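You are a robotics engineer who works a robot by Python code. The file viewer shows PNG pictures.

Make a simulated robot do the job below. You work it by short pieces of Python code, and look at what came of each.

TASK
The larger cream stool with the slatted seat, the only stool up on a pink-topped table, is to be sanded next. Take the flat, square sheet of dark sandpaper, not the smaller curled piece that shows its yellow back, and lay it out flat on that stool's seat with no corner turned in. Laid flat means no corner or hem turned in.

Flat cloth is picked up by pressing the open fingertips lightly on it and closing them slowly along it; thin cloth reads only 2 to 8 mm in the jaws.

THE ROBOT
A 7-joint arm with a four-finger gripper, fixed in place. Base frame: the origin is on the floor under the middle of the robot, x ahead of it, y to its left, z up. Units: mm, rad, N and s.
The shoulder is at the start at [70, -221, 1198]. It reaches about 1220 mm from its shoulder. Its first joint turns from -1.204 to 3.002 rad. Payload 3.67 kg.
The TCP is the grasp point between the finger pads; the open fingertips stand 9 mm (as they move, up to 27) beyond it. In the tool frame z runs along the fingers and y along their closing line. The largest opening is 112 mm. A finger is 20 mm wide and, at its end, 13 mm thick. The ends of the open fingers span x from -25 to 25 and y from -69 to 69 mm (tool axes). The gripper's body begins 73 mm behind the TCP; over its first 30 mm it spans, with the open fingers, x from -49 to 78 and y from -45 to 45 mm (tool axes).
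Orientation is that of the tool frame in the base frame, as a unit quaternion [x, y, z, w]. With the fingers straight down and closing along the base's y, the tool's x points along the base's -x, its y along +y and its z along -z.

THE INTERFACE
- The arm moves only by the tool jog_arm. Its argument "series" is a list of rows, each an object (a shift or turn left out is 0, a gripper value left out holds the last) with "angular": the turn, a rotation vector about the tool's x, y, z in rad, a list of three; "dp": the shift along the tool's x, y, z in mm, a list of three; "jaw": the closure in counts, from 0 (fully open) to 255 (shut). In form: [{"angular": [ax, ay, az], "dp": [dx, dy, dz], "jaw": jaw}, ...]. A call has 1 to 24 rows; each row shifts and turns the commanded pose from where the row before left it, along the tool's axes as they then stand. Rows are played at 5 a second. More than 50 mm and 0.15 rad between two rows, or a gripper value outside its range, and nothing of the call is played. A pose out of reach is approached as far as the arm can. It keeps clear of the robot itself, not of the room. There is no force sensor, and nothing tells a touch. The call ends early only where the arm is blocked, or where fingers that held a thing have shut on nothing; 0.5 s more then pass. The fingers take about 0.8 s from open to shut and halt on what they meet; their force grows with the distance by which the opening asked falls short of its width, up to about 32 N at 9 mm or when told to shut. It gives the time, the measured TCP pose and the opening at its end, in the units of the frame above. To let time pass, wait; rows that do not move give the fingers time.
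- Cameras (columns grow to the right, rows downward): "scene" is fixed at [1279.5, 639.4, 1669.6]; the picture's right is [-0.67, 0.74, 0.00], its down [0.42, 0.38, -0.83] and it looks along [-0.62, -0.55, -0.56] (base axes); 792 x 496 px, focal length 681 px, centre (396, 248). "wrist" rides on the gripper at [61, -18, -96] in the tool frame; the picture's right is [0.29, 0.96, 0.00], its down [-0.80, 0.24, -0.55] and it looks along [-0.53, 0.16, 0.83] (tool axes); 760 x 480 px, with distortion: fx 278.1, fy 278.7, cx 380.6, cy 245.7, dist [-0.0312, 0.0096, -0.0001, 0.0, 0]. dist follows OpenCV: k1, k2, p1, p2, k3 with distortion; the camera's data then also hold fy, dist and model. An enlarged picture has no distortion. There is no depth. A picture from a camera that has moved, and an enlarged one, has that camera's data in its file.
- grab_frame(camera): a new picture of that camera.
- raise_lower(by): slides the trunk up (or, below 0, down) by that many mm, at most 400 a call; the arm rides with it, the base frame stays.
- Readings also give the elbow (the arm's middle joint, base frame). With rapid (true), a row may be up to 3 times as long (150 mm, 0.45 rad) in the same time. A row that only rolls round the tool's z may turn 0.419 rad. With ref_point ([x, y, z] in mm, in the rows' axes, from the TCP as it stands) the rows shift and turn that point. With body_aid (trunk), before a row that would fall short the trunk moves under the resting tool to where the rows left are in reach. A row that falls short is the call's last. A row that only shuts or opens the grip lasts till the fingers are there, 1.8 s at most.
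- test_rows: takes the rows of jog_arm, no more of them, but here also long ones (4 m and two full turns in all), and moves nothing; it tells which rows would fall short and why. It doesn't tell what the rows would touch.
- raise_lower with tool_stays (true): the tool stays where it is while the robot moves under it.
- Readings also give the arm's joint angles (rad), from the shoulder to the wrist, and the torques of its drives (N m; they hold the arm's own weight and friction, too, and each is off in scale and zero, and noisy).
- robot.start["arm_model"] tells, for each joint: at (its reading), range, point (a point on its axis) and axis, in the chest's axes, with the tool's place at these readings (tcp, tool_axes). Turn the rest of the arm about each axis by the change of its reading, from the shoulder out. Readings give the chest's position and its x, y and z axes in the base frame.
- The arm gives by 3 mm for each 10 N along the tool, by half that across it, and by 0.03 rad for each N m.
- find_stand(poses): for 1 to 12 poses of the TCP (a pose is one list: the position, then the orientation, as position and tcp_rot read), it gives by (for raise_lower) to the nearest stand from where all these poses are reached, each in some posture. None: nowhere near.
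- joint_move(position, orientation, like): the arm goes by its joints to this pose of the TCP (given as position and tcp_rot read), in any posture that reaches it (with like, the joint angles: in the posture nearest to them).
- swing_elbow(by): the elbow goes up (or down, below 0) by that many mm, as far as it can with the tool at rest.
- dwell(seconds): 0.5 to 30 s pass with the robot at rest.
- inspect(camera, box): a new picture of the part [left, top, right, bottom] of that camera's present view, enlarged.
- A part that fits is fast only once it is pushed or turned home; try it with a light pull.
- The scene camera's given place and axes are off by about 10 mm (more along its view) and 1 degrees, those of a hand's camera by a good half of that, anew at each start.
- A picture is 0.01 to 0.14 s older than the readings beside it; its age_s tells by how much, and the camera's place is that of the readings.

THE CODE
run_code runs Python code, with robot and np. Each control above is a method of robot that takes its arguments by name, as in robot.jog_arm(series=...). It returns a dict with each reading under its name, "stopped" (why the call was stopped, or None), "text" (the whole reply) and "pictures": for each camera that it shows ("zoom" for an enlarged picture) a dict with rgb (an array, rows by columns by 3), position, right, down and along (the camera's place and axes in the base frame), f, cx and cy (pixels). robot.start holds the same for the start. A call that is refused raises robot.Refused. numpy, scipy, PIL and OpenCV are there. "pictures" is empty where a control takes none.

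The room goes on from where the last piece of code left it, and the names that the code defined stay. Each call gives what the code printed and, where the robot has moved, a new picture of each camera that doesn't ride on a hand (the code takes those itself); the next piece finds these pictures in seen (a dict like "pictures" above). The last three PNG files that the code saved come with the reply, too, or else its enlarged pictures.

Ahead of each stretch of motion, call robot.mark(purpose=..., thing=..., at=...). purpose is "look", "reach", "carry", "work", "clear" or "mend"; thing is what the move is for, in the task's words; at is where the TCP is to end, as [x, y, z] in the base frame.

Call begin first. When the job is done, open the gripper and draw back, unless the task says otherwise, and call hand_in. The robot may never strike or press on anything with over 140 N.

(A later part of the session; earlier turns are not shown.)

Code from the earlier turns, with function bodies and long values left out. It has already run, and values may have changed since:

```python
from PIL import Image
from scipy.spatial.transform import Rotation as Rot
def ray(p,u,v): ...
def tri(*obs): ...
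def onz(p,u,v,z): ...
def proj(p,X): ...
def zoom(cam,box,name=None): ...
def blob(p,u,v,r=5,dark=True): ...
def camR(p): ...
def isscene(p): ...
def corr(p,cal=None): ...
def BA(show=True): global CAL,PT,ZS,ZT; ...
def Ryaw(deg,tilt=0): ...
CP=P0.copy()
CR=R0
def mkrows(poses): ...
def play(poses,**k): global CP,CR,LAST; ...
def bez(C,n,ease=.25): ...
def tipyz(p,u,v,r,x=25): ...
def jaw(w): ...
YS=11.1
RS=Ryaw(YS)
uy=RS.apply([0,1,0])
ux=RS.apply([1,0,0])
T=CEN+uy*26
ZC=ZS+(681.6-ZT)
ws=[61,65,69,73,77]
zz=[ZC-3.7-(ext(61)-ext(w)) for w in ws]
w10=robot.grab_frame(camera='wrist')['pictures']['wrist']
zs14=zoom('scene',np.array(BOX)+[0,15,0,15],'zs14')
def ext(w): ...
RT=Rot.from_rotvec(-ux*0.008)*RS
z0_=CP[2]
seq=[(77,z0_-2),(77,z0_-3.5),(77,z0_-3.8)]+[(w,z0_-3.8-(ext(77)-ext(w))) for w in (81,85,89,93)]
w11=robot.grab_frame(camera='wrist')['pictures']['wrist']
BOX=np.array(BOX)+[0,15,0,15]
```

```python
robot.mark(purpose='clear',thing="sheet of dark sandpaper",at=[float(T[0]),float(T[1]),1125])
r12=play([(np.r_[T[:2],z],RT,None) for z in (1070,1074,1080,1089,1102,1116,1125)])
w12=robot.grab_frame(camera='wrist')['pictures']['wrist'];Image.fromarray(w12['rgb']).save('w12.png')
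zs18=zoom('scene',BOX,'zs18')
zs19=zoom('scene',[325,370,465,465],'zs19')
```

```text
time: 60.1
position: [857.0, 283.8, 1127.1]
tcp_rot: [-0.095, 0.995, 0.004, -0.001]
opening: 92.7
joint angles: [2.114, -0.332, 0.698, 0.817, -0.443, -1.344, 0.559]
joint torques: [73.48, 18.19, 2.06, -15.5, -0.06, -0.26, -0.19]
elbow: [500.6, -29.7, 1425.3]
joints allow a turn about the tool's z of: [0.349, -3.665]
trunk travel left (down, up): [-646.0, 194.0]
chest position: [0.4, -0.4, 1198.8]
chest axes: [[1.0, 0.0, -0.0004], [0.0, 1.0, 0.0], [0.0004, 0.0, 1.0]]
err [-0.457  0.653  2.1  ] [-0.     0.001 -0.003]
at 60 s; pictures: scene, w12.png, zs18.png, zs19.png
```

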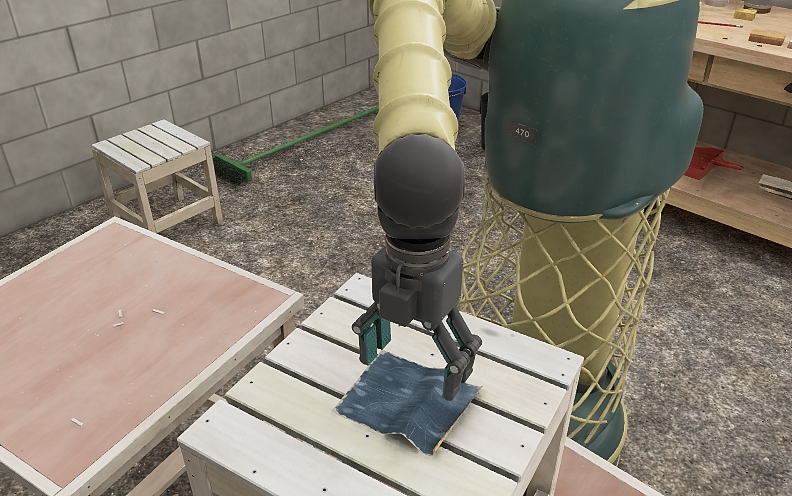

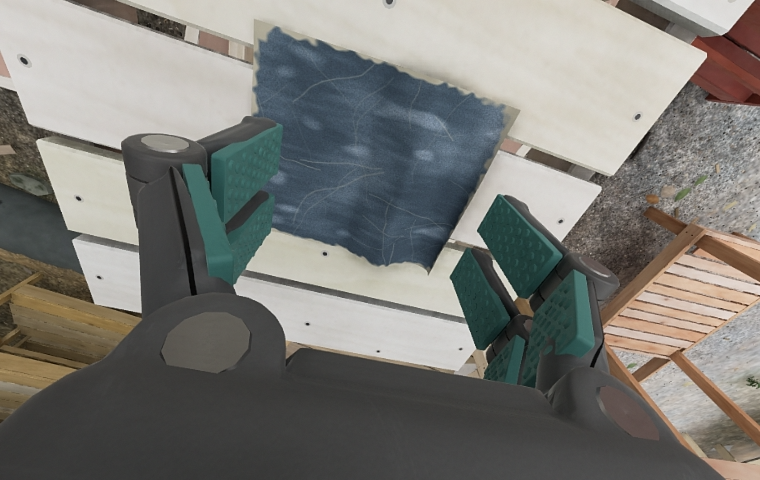

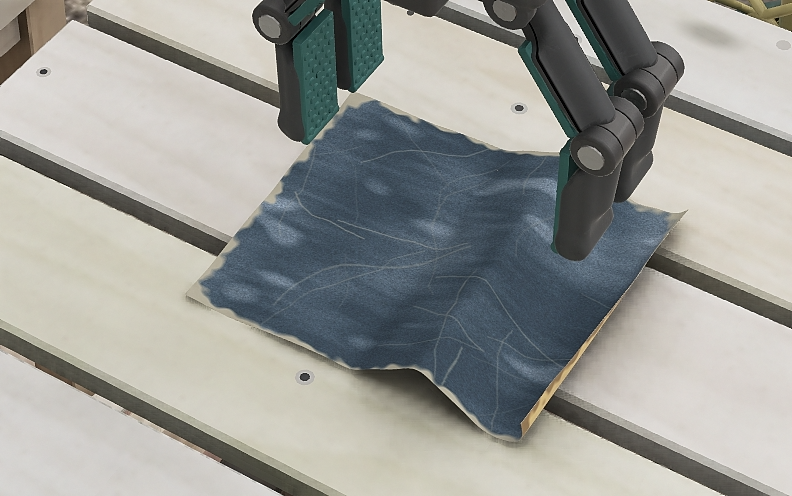

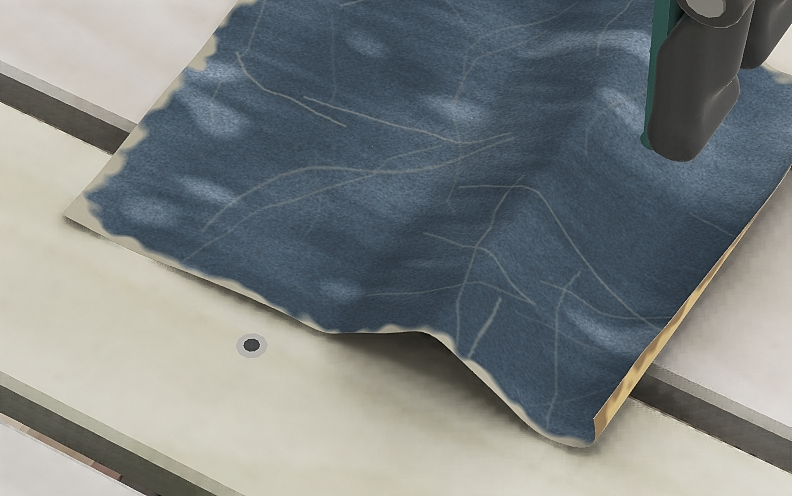

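```python
def edge(p,uvs,xo):
    out=[]
    for uv in uvs:
        o,d=ray(corr(p),*uv);t=(xo-(o-T)@ux)/(d@ux);X=o+d*t;out.append([(X-T)@uy,X[2]-ZS])
    return np.array(out)
def loc(X): return np.array([(X-T)@ux,(X-T)@uy,X[2]-ZS])
for n,a,b in [('B',(353,92),(254,19)),('A',(686,210),(519,108)),('D',(521,421),(428,275)),('P4',(359,163),(293,102)),('P6',(461,348),(394,243))]:
    X,e=tri((corr(zs18),*a),(corr(w12),*b));print(n,loc(X),e)
xC=loc(onz(corr(zs19),63,215,ZS+1.5));print(xC)
print(edge(zs19,[(63,215),(180,270),(270,305),(325,333),(375,332),(425,331),(450,345),(490,390),(540,436),(570,447),(595,442),(595,417)],xC[0]))
r=robot.dwell(seconds=15);print(r['time'])
zs20=zoom('scene',[325,370,465,465],'zs20')
zw20=zoom('wrist',[230,5,540,295],'zw20')
```

```text
B [ 54.829 -77.89    0.74 ] [0.0, 0.0]
A [59.027 61.42   6.891] [0.3, 0.3]
D [-58.143  56.871  12.399] [0.5, 0.5]
P4 [ 24.194 -55.726  -0.103] [0.5, 0.5]
P6 [-40.362  24.484  10.19 ] [0.5, 0.5]
[-62.812 -73.747   1.5  ]
[[-73.747   1.5  ]
 [-42.697   1.897]
 [-19.461   4.564]
 [ -5.621   4.033]
 [  6.822  11.958]
 [ 18.949  19.68 ]
 [ 24.94   19.004]
 [ 34.575  10.939]
 [ 46.554   4.049]
 [ 53.561   5.098]
 [ 59.192  10.329]
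 [ 58.918  17.958]]
75.1
at 75 s; pictures: scene, zs20.png, zw20.png
```

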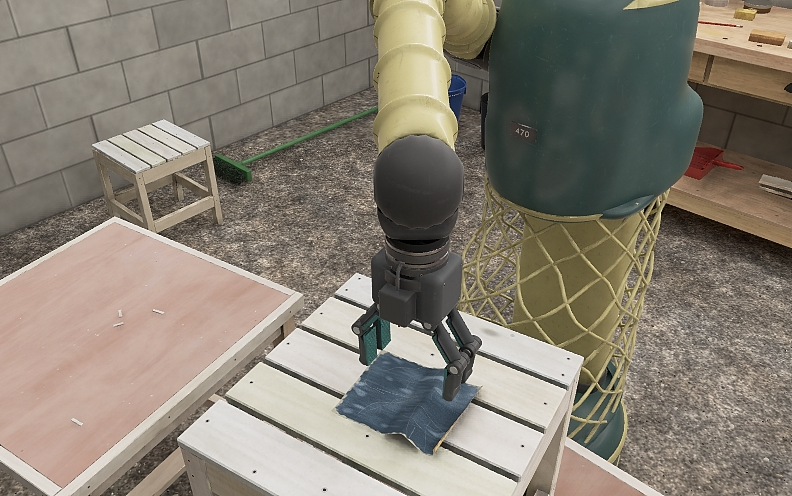

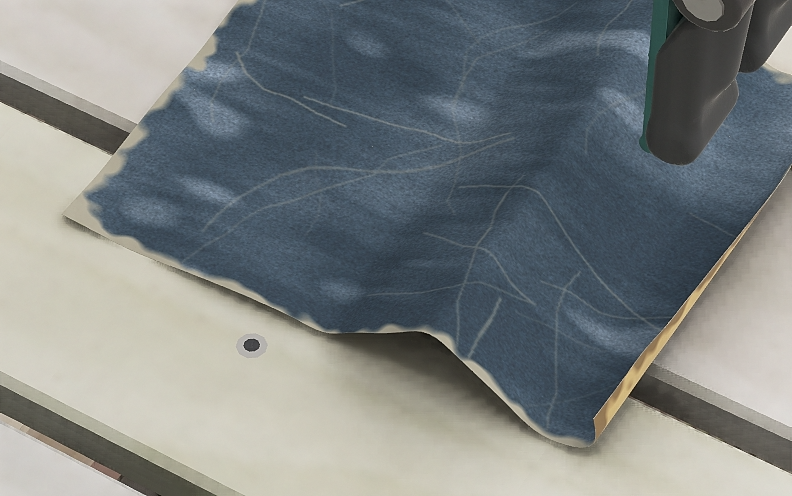

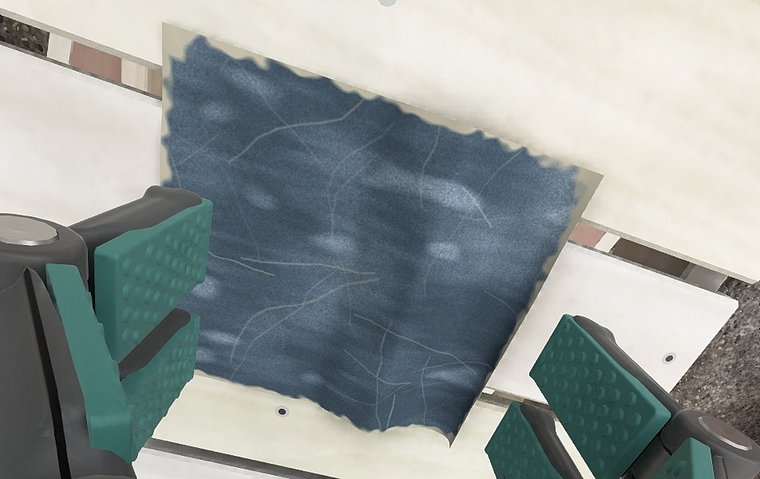

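```python
for uv in [(0,130),(226,239),(0,158),(215,257),(655,248),(790,302),(645,266),(790,325)]:print(uv,loc(onz(corr(zs18),*uv,ZS)))
for n,a,b in [('scratch top',(478,277),(398,330)),('P9',(470,244),(378,274)),('P8',(513,326),(428,358))]:
    X,e=tri((corr(zs18),*a),(corr(zw20),*b));print(n,loc(X),e)
Q=T+uy*3-ux*0.5
def press_poses():
    P=[];n=13;u=(np.arange(n)+.5)/n;v=np.minimum(1,np.minimum(u,1-u)/.2+.2);f=np.cumsum(v)/v.sum()
    for a in f: P.append((np.r_[(T+(Q-T)*a)[:2],1125-24*a],Ryaw(YS+89*a),jaw(93-9*min(1,np.floor(a*2.99+.01)/2))))
    for z in (1095,1090,1086,1082,1078.5,1075.5,1073,1071.5): P.append((np.r_[Q[:2],z],Ryaw(YS+89),None))
    return P
poses=press_poses();print(max(np.linalg.norm(r['angular']) for r in mkrows(poses)))
print(robot.test_rows(series=mkrows(poses))['text'])
```

```text
(0, 130) [ -31.054 -182.452    0.   ]
(226, 239) [-32.855 -77.264   0.   ]
(0, 158) [ -42.691 -172.988    0.   ]
(215, 257) [-41.973 -75.759   0.   ]
(655, 248) [42.413 57.143  0.   ]
(790, 302) [ 43.792 108.48    0.   ]
(645, 266) [32.859 57.779  0.   ]
(790, 325) [ 34.172 112.503   0.   ]
scratch top [-11.482  15.307  12.233] [0.9, 0.9]
P9 [5.153 2.469 6.236] [0.5, 0.5]
P8 [-21.17   33.191   7.347] [0.3, 0.3]
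0.13699768959005723
every row is in reach
at 75 s; pictures: scene
```

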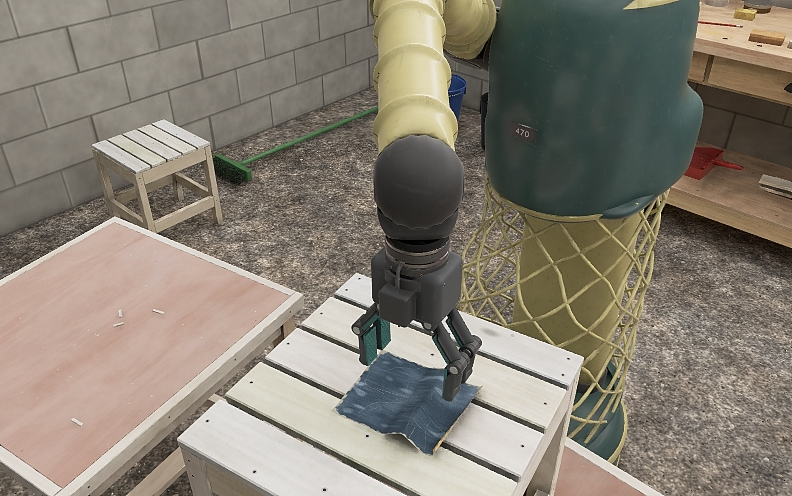

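```python
Q=T+uy*1.5;RP=Ryaw(YS+91)
P=[];n=13;u=(np.arange(n)+.5)/n;v=np.minimum(1,np.minimum(u,1-u)/.2+.2);f=np.cumsum(v)/v.sum()
for a in f: P.append((np.r_[(T+(Q-T)*a)[:2],1125-24*a],Ryaw(YS+91*a),jaw(85)))
for z in (1095,1090,1086,1082,1078.5,1075.5,1073,1071): P.append((np.r_[Q[:2],z],RP,None))
robot.mark(purpose='work',thing="sheet of dark sandpaper, press its crease flat on the seat",at=[float(Q[0]),float(Q[1]),1074])
r13=play(P)
w13=robot.grab_frame(camera='wrist')['pictures']['wrist'];Image.fromarray(w13['rgb']).save('w13.png')
zs21=zoom('scene',BOX,'zs21')
```

```text
time: 79.5
position: [857.2, 284.6, 1076.9]
tcp_rot: [0.777, -0.629, 0.0, 0.0]
opening: 85.3
joint angles: [1.984, -0.258, 0.92, 0.848, -0.752, -1.347, -0.913]
joint torques: [68.57, 11.21, 3.9, -10.38, -0.16, -0.3, -0.27]
elbow: [530.6, -60.8, 1376.5]
joints allow a turn about the tool's z of: [1.92, -2.094]
trunk travel left (down, up): [-646.0, 194.0]
chest position: [0.7, 0.3, 1198.8]
chest axes: [[1.0, 0.0, 0.0003], [0.0, 1.0, 0.0002], [-0.0003, -0.0002, 1.0]]
err [ 0.032 -0.019  5.9  ] [-0.    -0.    -0.001]
at 80 s; pictures: scene, w13.png, zs21.png
```

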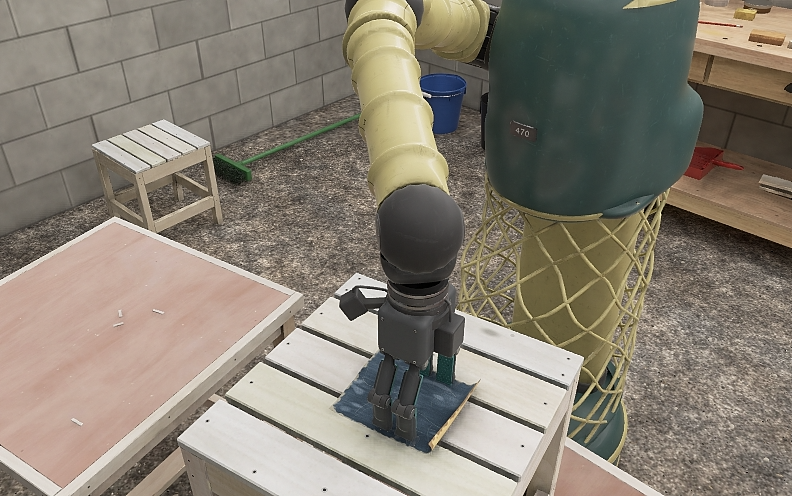

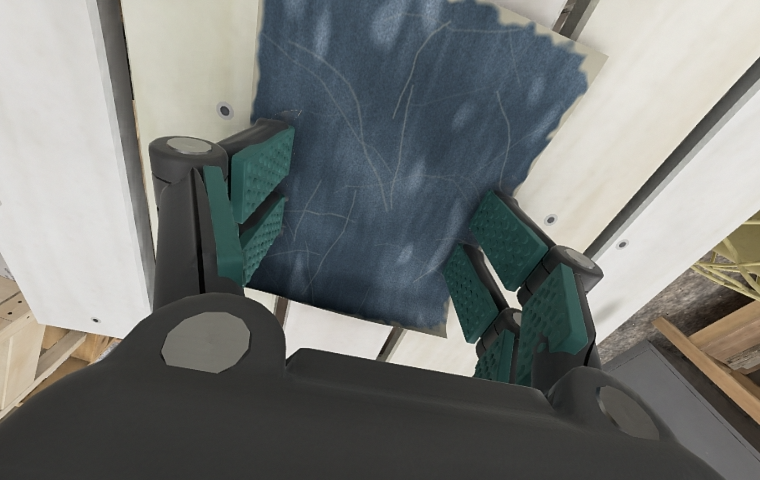

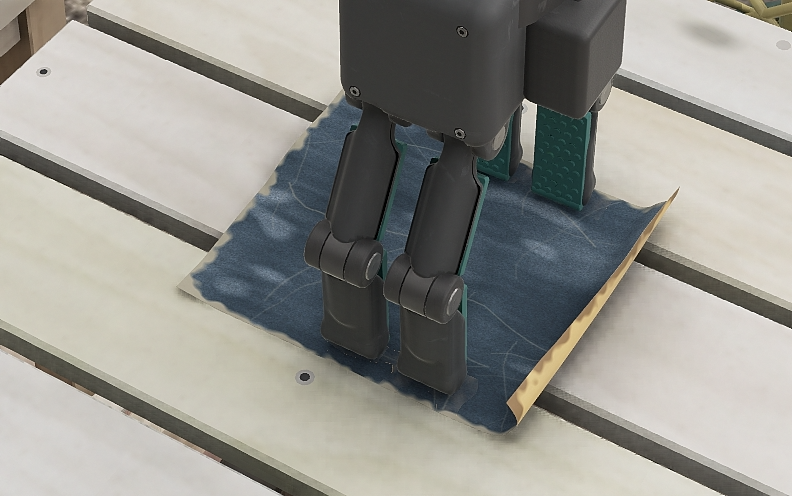

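```python
robot.dwell(seconds=25)
zs22=zoom('scene',BOX,'zs22')
robot.mark(purpose='clear',thing="sheet of dark sandpaper",at=[float(Q[0]),float(Q[1]),1125])
r14=play([(np.r_[Q[:2],z],RP,None) for z in (1075,1080,1086,1094,1105,1117,1125)])
w14=robot.grab_frame(camera='wrist')['pictures']['wrist'];Image.fromarray(w14['rgb']).save('w14.png')
zs23=zoom('scene',BOX,'zs23')
```

```text
time: 106.4
position: [856.5, 284.7, 1126.5]
tcp_rot: [0.778, -0.628, 0.001, -0.001]
opening: 85.0
joint angles: [2.032, -0.264, 0.932, 0.813, -0.721, -1.41, -0.932]
joint torques: [75.78, 16.07, 6.19, -12.62, -0.05, -0.19, -0.11]
elbow: [523.7, -57.1, 1396.6]
joints allow a turn about the tool's z of: [1.745, -2.094]
trunk travel left (down, up): [-646.0, 194.0]
chest position: [1.2, 0.4, 1198.6]
chest axes: [[1.0, 0.0, -0.0002], [0.0, 1.0, 0.0001], [0.0002, -0.0001, 1.0]]
err [-0.668  0.081  1.5  ] [ 0.    -0.003  0.001]
at 106 s; pictures: scene, zs22.png, w14.png, zs23.png
```

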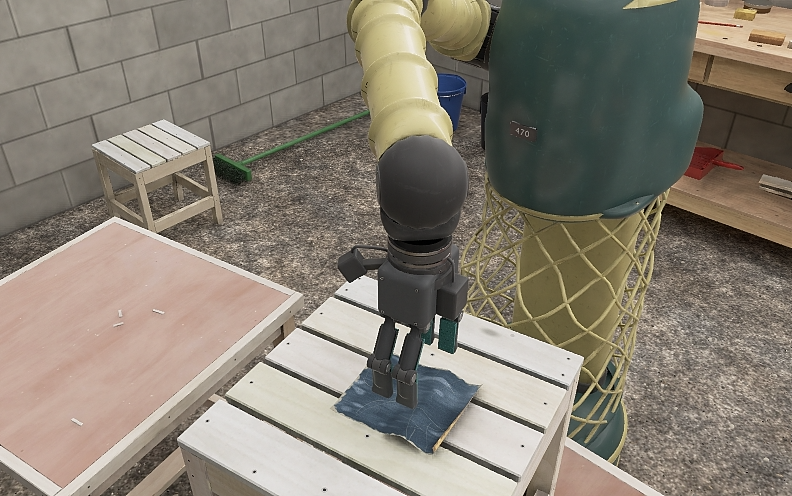

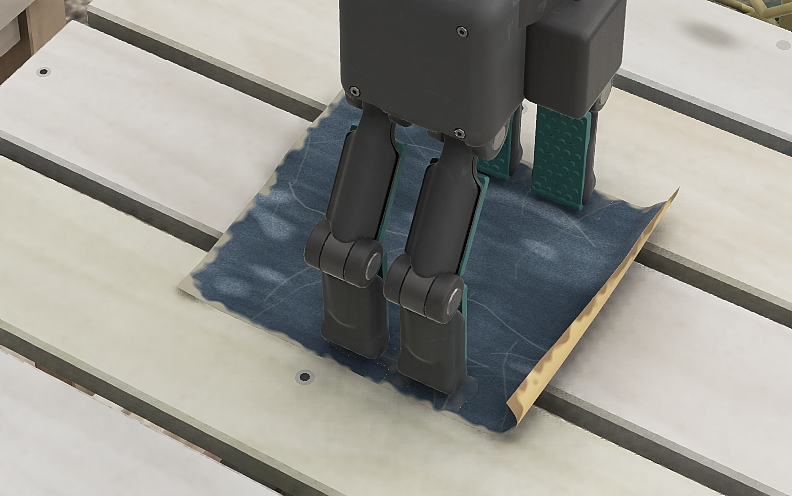

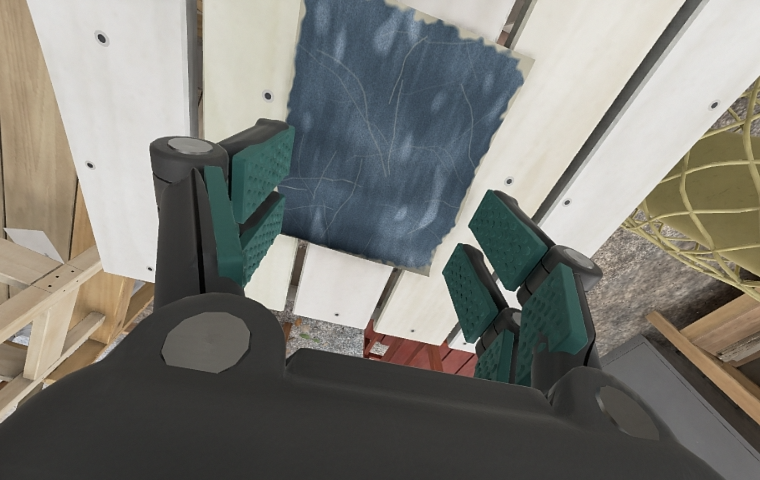

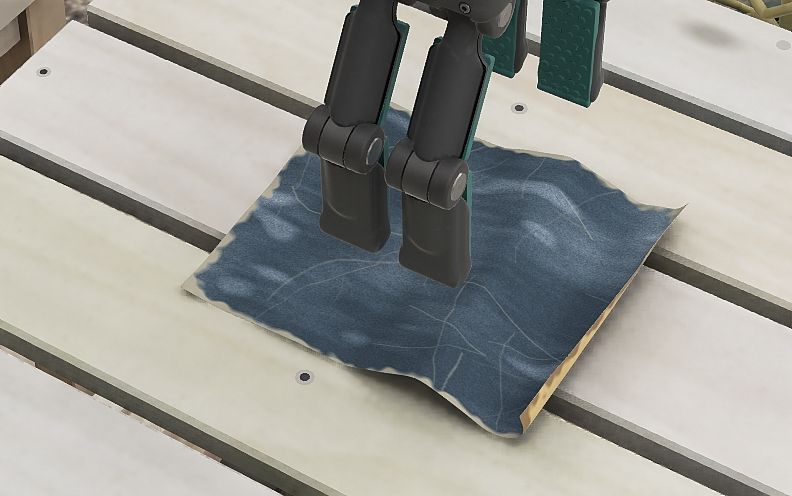

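```python
zs24=zoom('scene',[385,370,505,465],'zs24')
zw24=zoom('wrist',[250,0,560,300],'zw24')
X,e=tri((corr(zs23),687,203),(corr(w14),429,276));print('A',loc(X),e)
print('B',loc(onz(corr(w14),535,58,ZS+1)))
xC=loc(onz(corr(zs23),181,286,ZS+1.5));print(xC)
print(edge(zs23,[(181,286),(270,328),(330,357),(355,368),(390,372),(418,378),(440,392),(465,412),(490,431),(508,438),(523,432),(519,415)],-59))
print(edge(zs18,[(186,294),(280,336),(330,361),(353,369),(385,367),(417,368),(440,386),(465,411),(490,434),(508,441),(521,438),(521,421)],-59))
print(edge(zs22,[(178,286),(270,331),(353,371),(417,401),(465,420),(490,430),(505,432),(516,423),(506,402)],-59))
```

```text
A [58.193 61.508 11.04 ] [0.0, 0.0]
B [ 55.931 -79.262   1.   ]
[-60.332 -77.448   1.5  ]
[[-78.521  -0.382]
 [-40.973  -0.059]
 [-16.511  -0.201]
 [ -6.5     0.296]
 [  7.33    6.738]
 [ 18.157  10.387]
 [ 26.588   8.621]
 [ 36.14    4.6  ]
 [ 45.635   1.095]
 [ 52.333   1.89 ]
 [ 57.66    8.34 ]
 [ 55.93   15.665]]
[[-76.566  -3.371]
 [-36.909  -1.733]
 [-16.552  -2.263]
 [ -7.309  -0.707]
 [  5.383   8.056]
 [ 17.744  15.105]
 [ 26.551  11.59 ]
 [ 36.131   5.096]
 [ 45.675  -0.396]
 [ 52.381   0.407]
 [ 57.045   4.942]
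 [ 56.749  13.222]]
[[-79.864  -1.148]
 [-41.033  -1.626]
 [ -7.323  -1.733]
 [ 17.843  -1.386]
 [ 36.22    0.618]
 [ 45.622   1.591]
 [ 51.146   4.142]
 [ 54.987  11.104]
 [ 51.051  18.977]]
at 106 s; pictures: zs24.png, zw24.png
```

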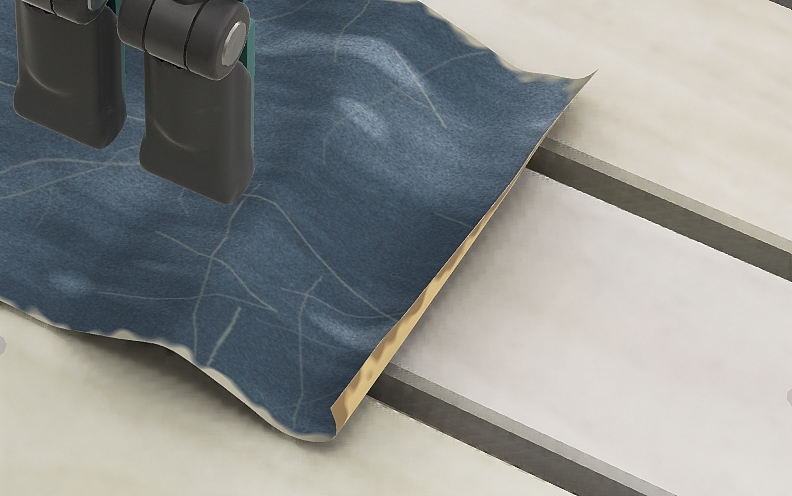

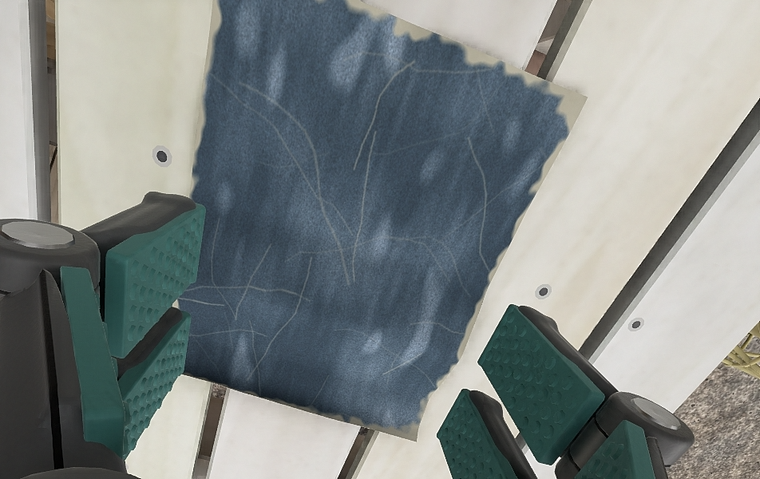

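```python
def pin_pose(x,y,z,w,th,yaw=YS+1):
    R=Rot.from_rotvec(-ux*th)*Ryaw(yaw)
    F=np.r_[(T+ux*x+uy*y)[:2],z]
    return (F-R.apply([0,-(w/2+6.5),ext(w)]),R,jaw(w))
FX,FY=-36,-33
top=pin_pose(FX,FY-4,1076,62,.05)
P=[];n=13;u=(np.arange(n)+.5)/n;v=np.minimum(1,np.minimum(u,1-u)/.2+.2);f=np.cumsum(v)/v.sum()
for a in f: P.append((CP+(top[0]-CP)*a,Rot.from_rotvec(-ux*.05*a)*Ryaw(YS+91-90*a),jaw(85-23*round(a*5)/5)))
for y,z in [(-2.5,1069),(-1,1063),(0,1058),(0,1054),(0,1051)]: P.append(pin_pose(FX,FY+y,z,62,.05))
t=robot.test_rows(series=mkrows(P))['text'];print(t)
if 'every row' in t:
    robot.mark(purpose='work',thing="curled corner of the sheet of dark sandpaper, smooth it outward",at=[float(a) for a in P[-1][0]])
    r15=play(P)
    w15=robot.grab_frame(camera='wrist')['pictures']['wrist'];Image.fromarray(w15['rgb']).save('w15.png')
    zs25=zoom('scene',[325,370,485,470],'zs25')
```

```text
every row is in reach
time: 110.3
position: [890.9, 293.2, 1082.8]
tcp_rot: [-0.105, 0.994, 0.024, -0.001]
opening: 62.5
joint angles: [1.976, -0.356, 0.712, 0.654, -0.49, -1.361, 0.503]
joint torques: [70.02, 13.26, 1.25, -13.3, -0.29, -0.21, -0.14]
elbow: [519.8, -17.5, 1362.8]
joints allow a turn about the tool's z of: [0.524, -3.665]
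trunk travel left (down, up): [-646.0, 194.0]
chest position: [0.2, -1.0, 1197.7]
chest axes: [[1.0, 0.0001, 0.0001], [-0.0001, 1.0, 0.0], [-0.0001, 0.0, 1.0]]
err [-0.628  0.122  4.71 ] [-0.002 -0.003 -0.001]
at 110 s; pictures: scene, w15.png, zs25.png
```

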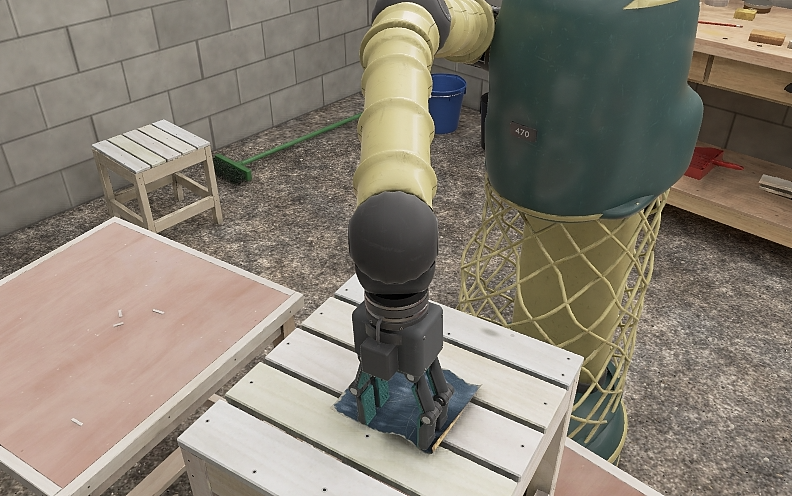

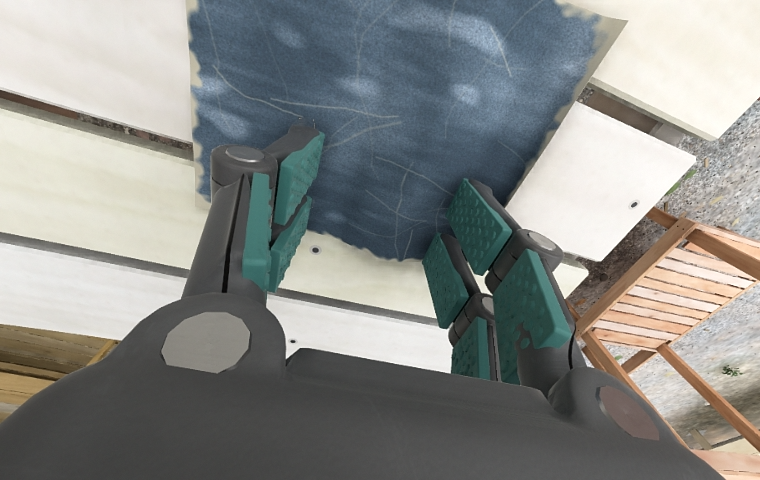

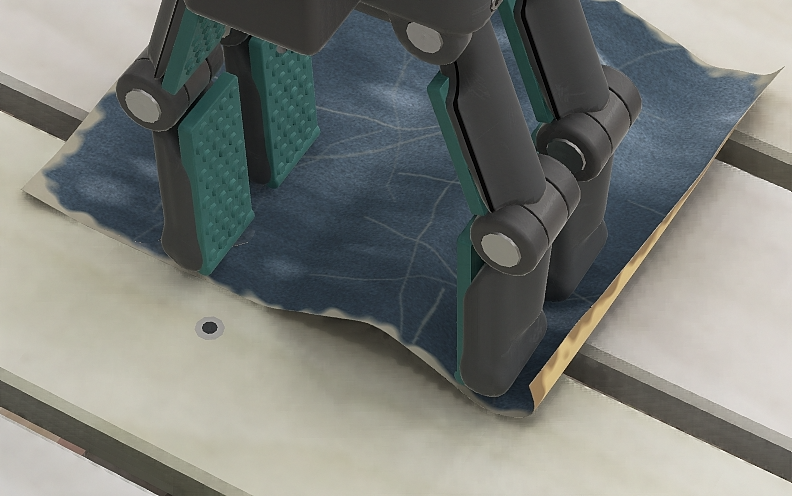

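```python
P=[pin_pose(FX,FY,z,w,th) for z,w,th in [(1050.3,66,.05),(1050.3,70,.05),(1050.3,74,.048),(1050.3,78,.044),(1050.3,82,.036),(1050.2,85.5,.022),(1049.8,85.5,.008),(1049.5,85.5,0)]]
robot.mark(purpose='work',thing="curled corner of the sheet of dark sandpaper, smooth it outward",at=[float(a) for a in P[-1][0]])
r16=play(P)
w16=robot.grab_frame(camera='wrist')['pictures']['wrist'];Image.fromarray(w16['rgb']).save('w16.png')
zs26=zoom('scene',[325,370,485,470],'zs26')
```

```text
time: 112.2
position: [887.0, 306.2, 1074.4]
tcp_rot: [-0.106, 0.994, 0.0, 0.001]
opening: 86.0
joint angles: [1.934, -0.389, 0.756, 0.585, -0.585, -1.417, 0.527]
joint torques: [65.84, 10.53, 1.41, -10.09, 0.39, -0.35, -0.16]
elbow: [519.1, -2.7, 1341.3]
joints allow a turn about the tool's z of: [0.175, -3.665]
trunk travel left (down, up): [-646.0, 194.0]
chest position: [0.2, 0.0, 1196.4]
chest axes: [[1.0, 0.0, 0.0002], [0.0, 1.0, 0.0003], [-0.0002, -0.0003, 1.0]]
err [-1.813  0.349  4.594] [ 0.    -0.002  0.001]
at 112 s; pictures: scene, w16.png, zs26.png
```

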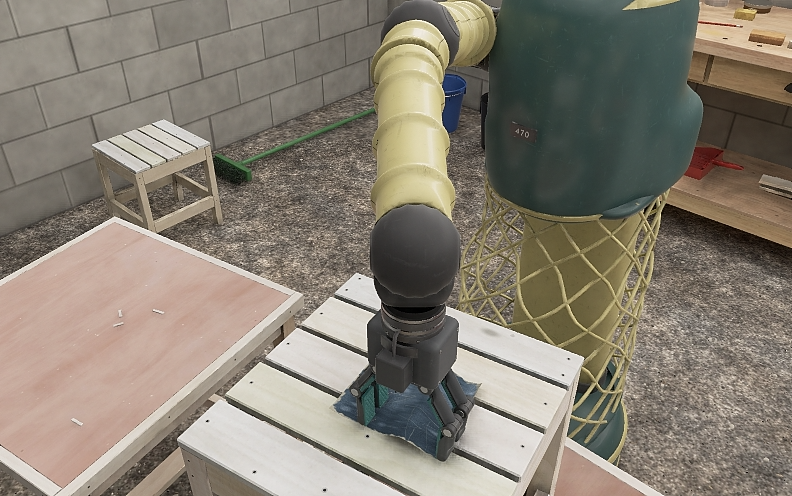

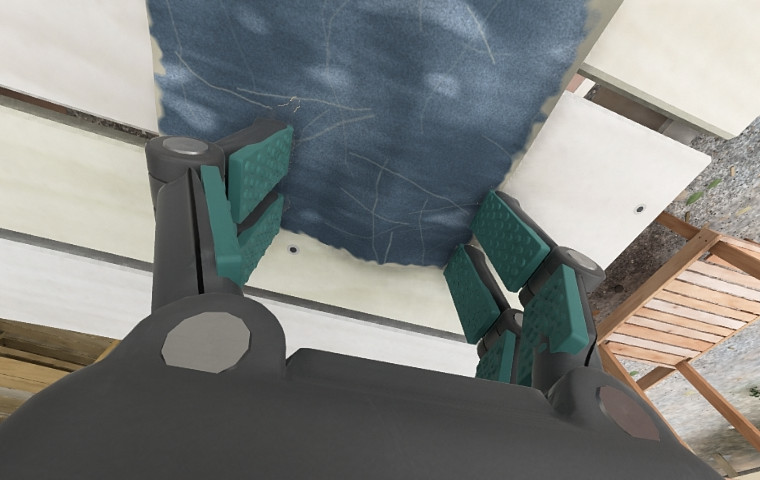

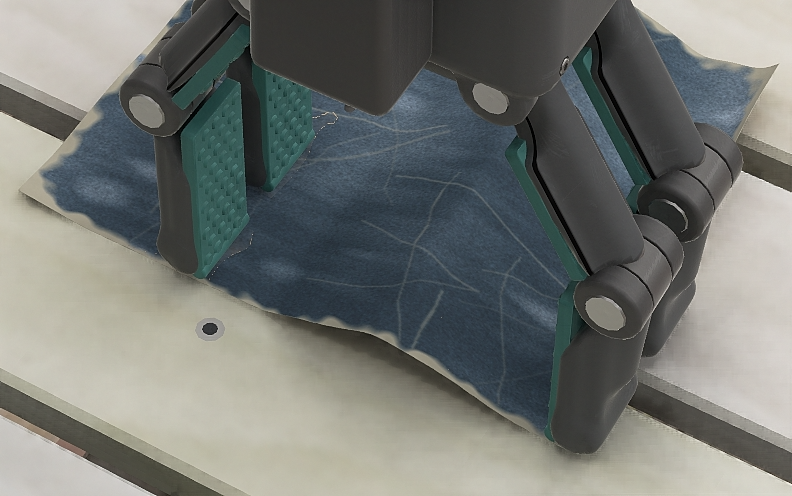

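```python
robot.dwell(seconds=8)
p0=CP.copy();Rl=CR
robot.mark(purpose='clear',thing="sheet of dark sandpaper",at=[float(p0[0]-18),float(p0[1]-8),float(p0[2]+68)])
P=[(p0+d,Rl,j) for d,j in [([0,0,4],None),([0,0,9],None),([0,0,16],None),([0,0,25],None),([-3,-1,37],None),([-8,-3,50],jaw(96)),([-14,-6,61],jaw(106)),([-18,-8,68],0)]]
r17=play(P)
w17=robot.grab_frame(camera='wrist')['pictures']['wrist'];Image.fromarray(w17['rgb']).save('w17.png')
zs27=zoom('scene',BOX,'zs27')
```

```text
time: 122.9
position: [869.2, 299.3, 1139.7]
tcp_rot: [-0.106, 0.994, -0.003, -0.001]
opening: 112.1
joint angles: [2.046, -0.354, 0.775, 0.672, -0.541, -1.443, 0.545]
joint torques: [73.5, 15.77, 2.5, -14.45, -0.12, -0.29, -0.15]
elbow: [507.8, -18.1, 1392.1]
joints allow a turn about the tool's z of: [0.349, -3.665]
trunk travel left (down, up): [-646.0, 194.0]
chest position: [0.6, 0.3, 1196.4]
chest axes: [[1.0, 0.0, -0.0002], [0.0, 1.0, 0.0], [0.0002, 0.0, 1.0]]
err [-1.613  1.449  1.894] [-0.006  0.001  0.001]
at 123 s; pictures: scene, w17.png, zs27.png
```

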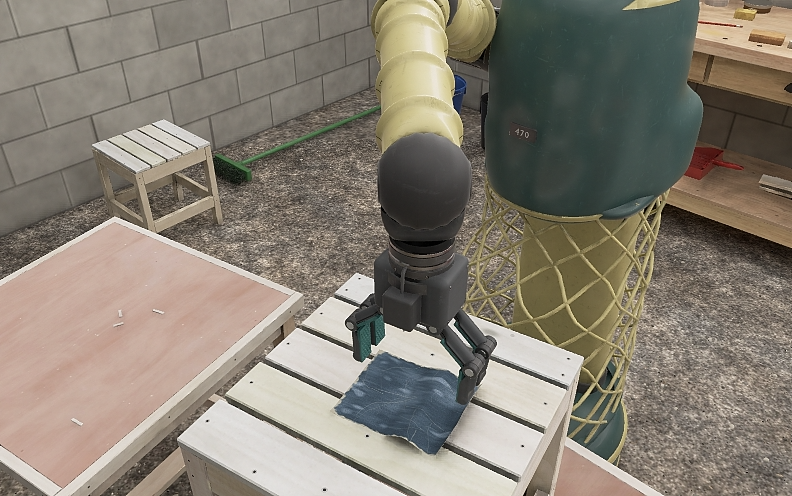

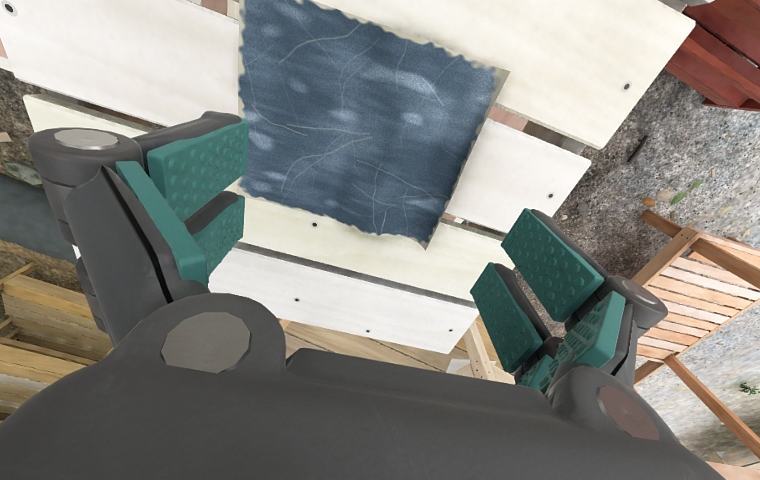

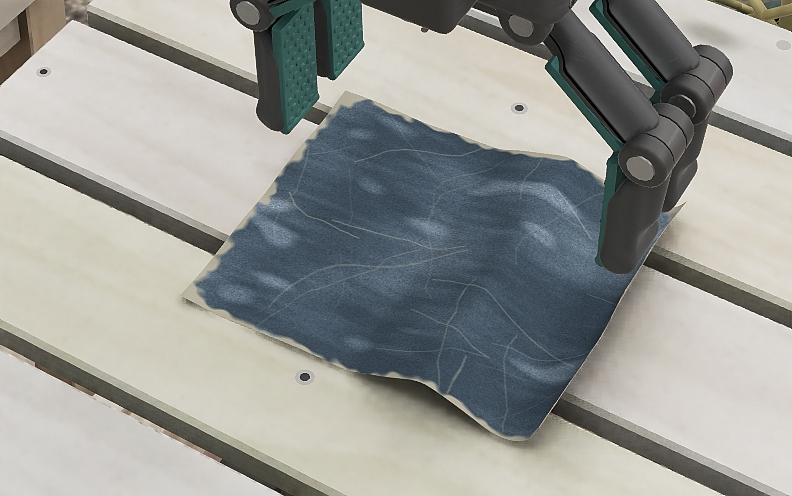

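```python
E=np.array([740,215,1320.])
pts,f=bez([CP,CP+[-25,-12,100],E],9,.35)
P=[(p,CR,0) for p in pts]
t=robot.test_rows(series=mkrows(P))['text'];print(t)
if 'every row' in t:
    robot.mark(purpose='clear',thing="sheet of dark sandpaper on the stool's seat",at=[float(a) for a in E])
    r18=play(P)
w18=robot.grab_frame(camera='wrist')['pictures']['wrist'];Image.fromarray(w18['rgb']).save('w18.png')
zs28=zoom('scene',BOX,'zs28')
print('stool screw',blob(zs14,304,377,7),blob(zs28,304,377,7),proj(corr(zs28),PT['S14']))
xC=loc(onz(corr(zs27),182,296,ZS+1.5));print(xC)
X,e=tri((corr(zs27),539,428),(corr(w17),426,249));print('D',loc(X),e)
print(edge(zs27,[(182,296),(270,337),(350,372),(390,376),(422,380),(465,410),(495,435),(515,441),(530,438),(539,428)],-61.5))
```

```text
every row is in reach
time: 125.2
position: [739.4, 217.3, 1322.5]
tcp_rot: [-0.106, 0.994, -0.002, -0.001]
opening: 112.1
joint angles: [2.443, -0.105, 0.897, 1.18, -0.476, -1.435, 0.66]
joint torques: [61.04, 19.87, 4.75, -14.73, -0.03, -0.27, -0.17]
elbow: [417.9, -142.3, 1574.4]
joints allow a turn about the tool's z of: [1.222, -4.014]
trunk travel left (down, up): [-646.0, 194.0]
chest position: [1.1, 0.4, 1198.9]
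chest axes: [[1.0, 0.0, -0.0002], [0.0, 1.0, 0.0001], [0.0002, -0.0001, 1.0]]
err [-0.6  2.3  2.5] [-0.004  0.002  0.001]
stool screw (np.float64(304.2932507183206), np.float64(376.47383749340315)) (np.float64(304.3318388330942), np.float64(376.47795612147297)) [304.102 376.295]
[-63.893 -74.493   1.5  ]
D [-57.188  62.834  11.726] [0.4, 0.4]
[[-76.418  -1.909]
 [-39.361  -1.213]
 [ -6.935   0.561]
 [  8.836   8.226]
 [ 21.13   13.806]
 [ 37.463   9.089]
 [ 48.806   3.825]
 [ 56.159   5.578]
 [ 61.48   10.526]
 [ 64.478  17.4  ]]
at 125 s; pictures: scene, w18.png, zs28.png
```

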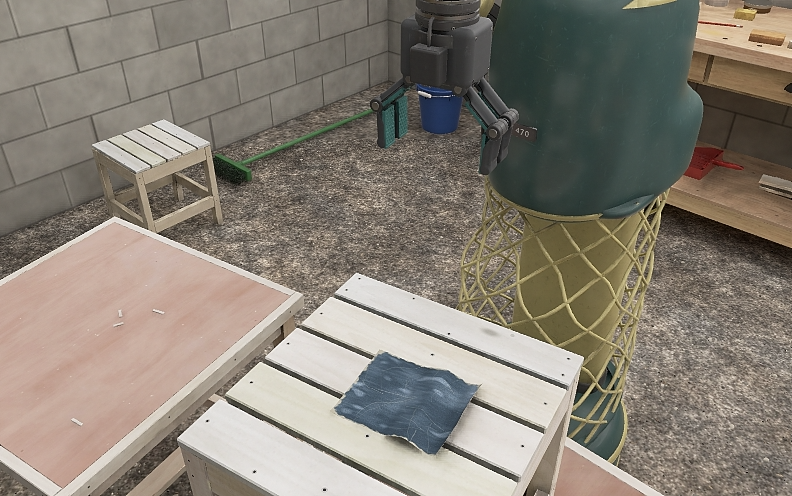

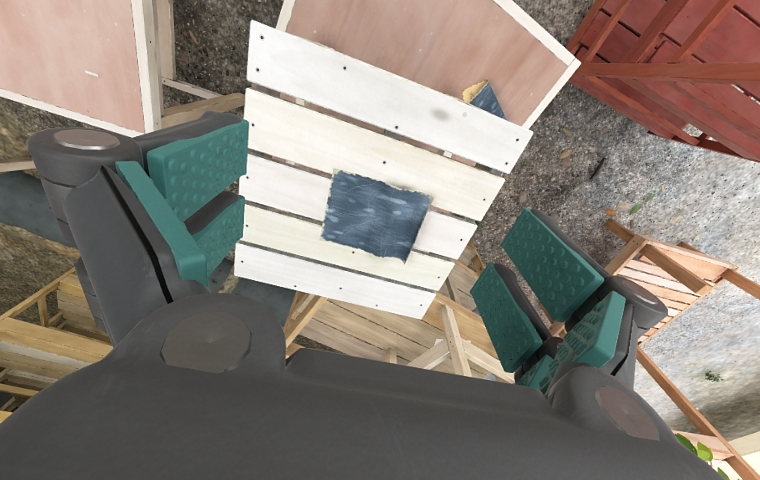

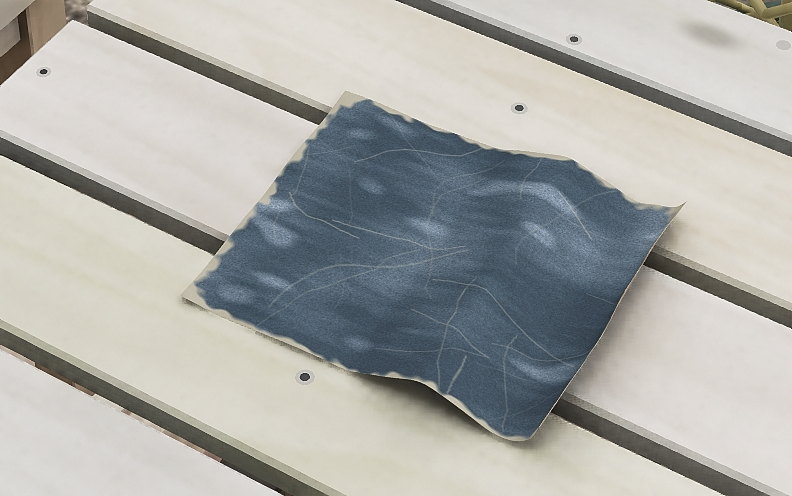

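Request:
hand_in()

```text
Handed in.
```

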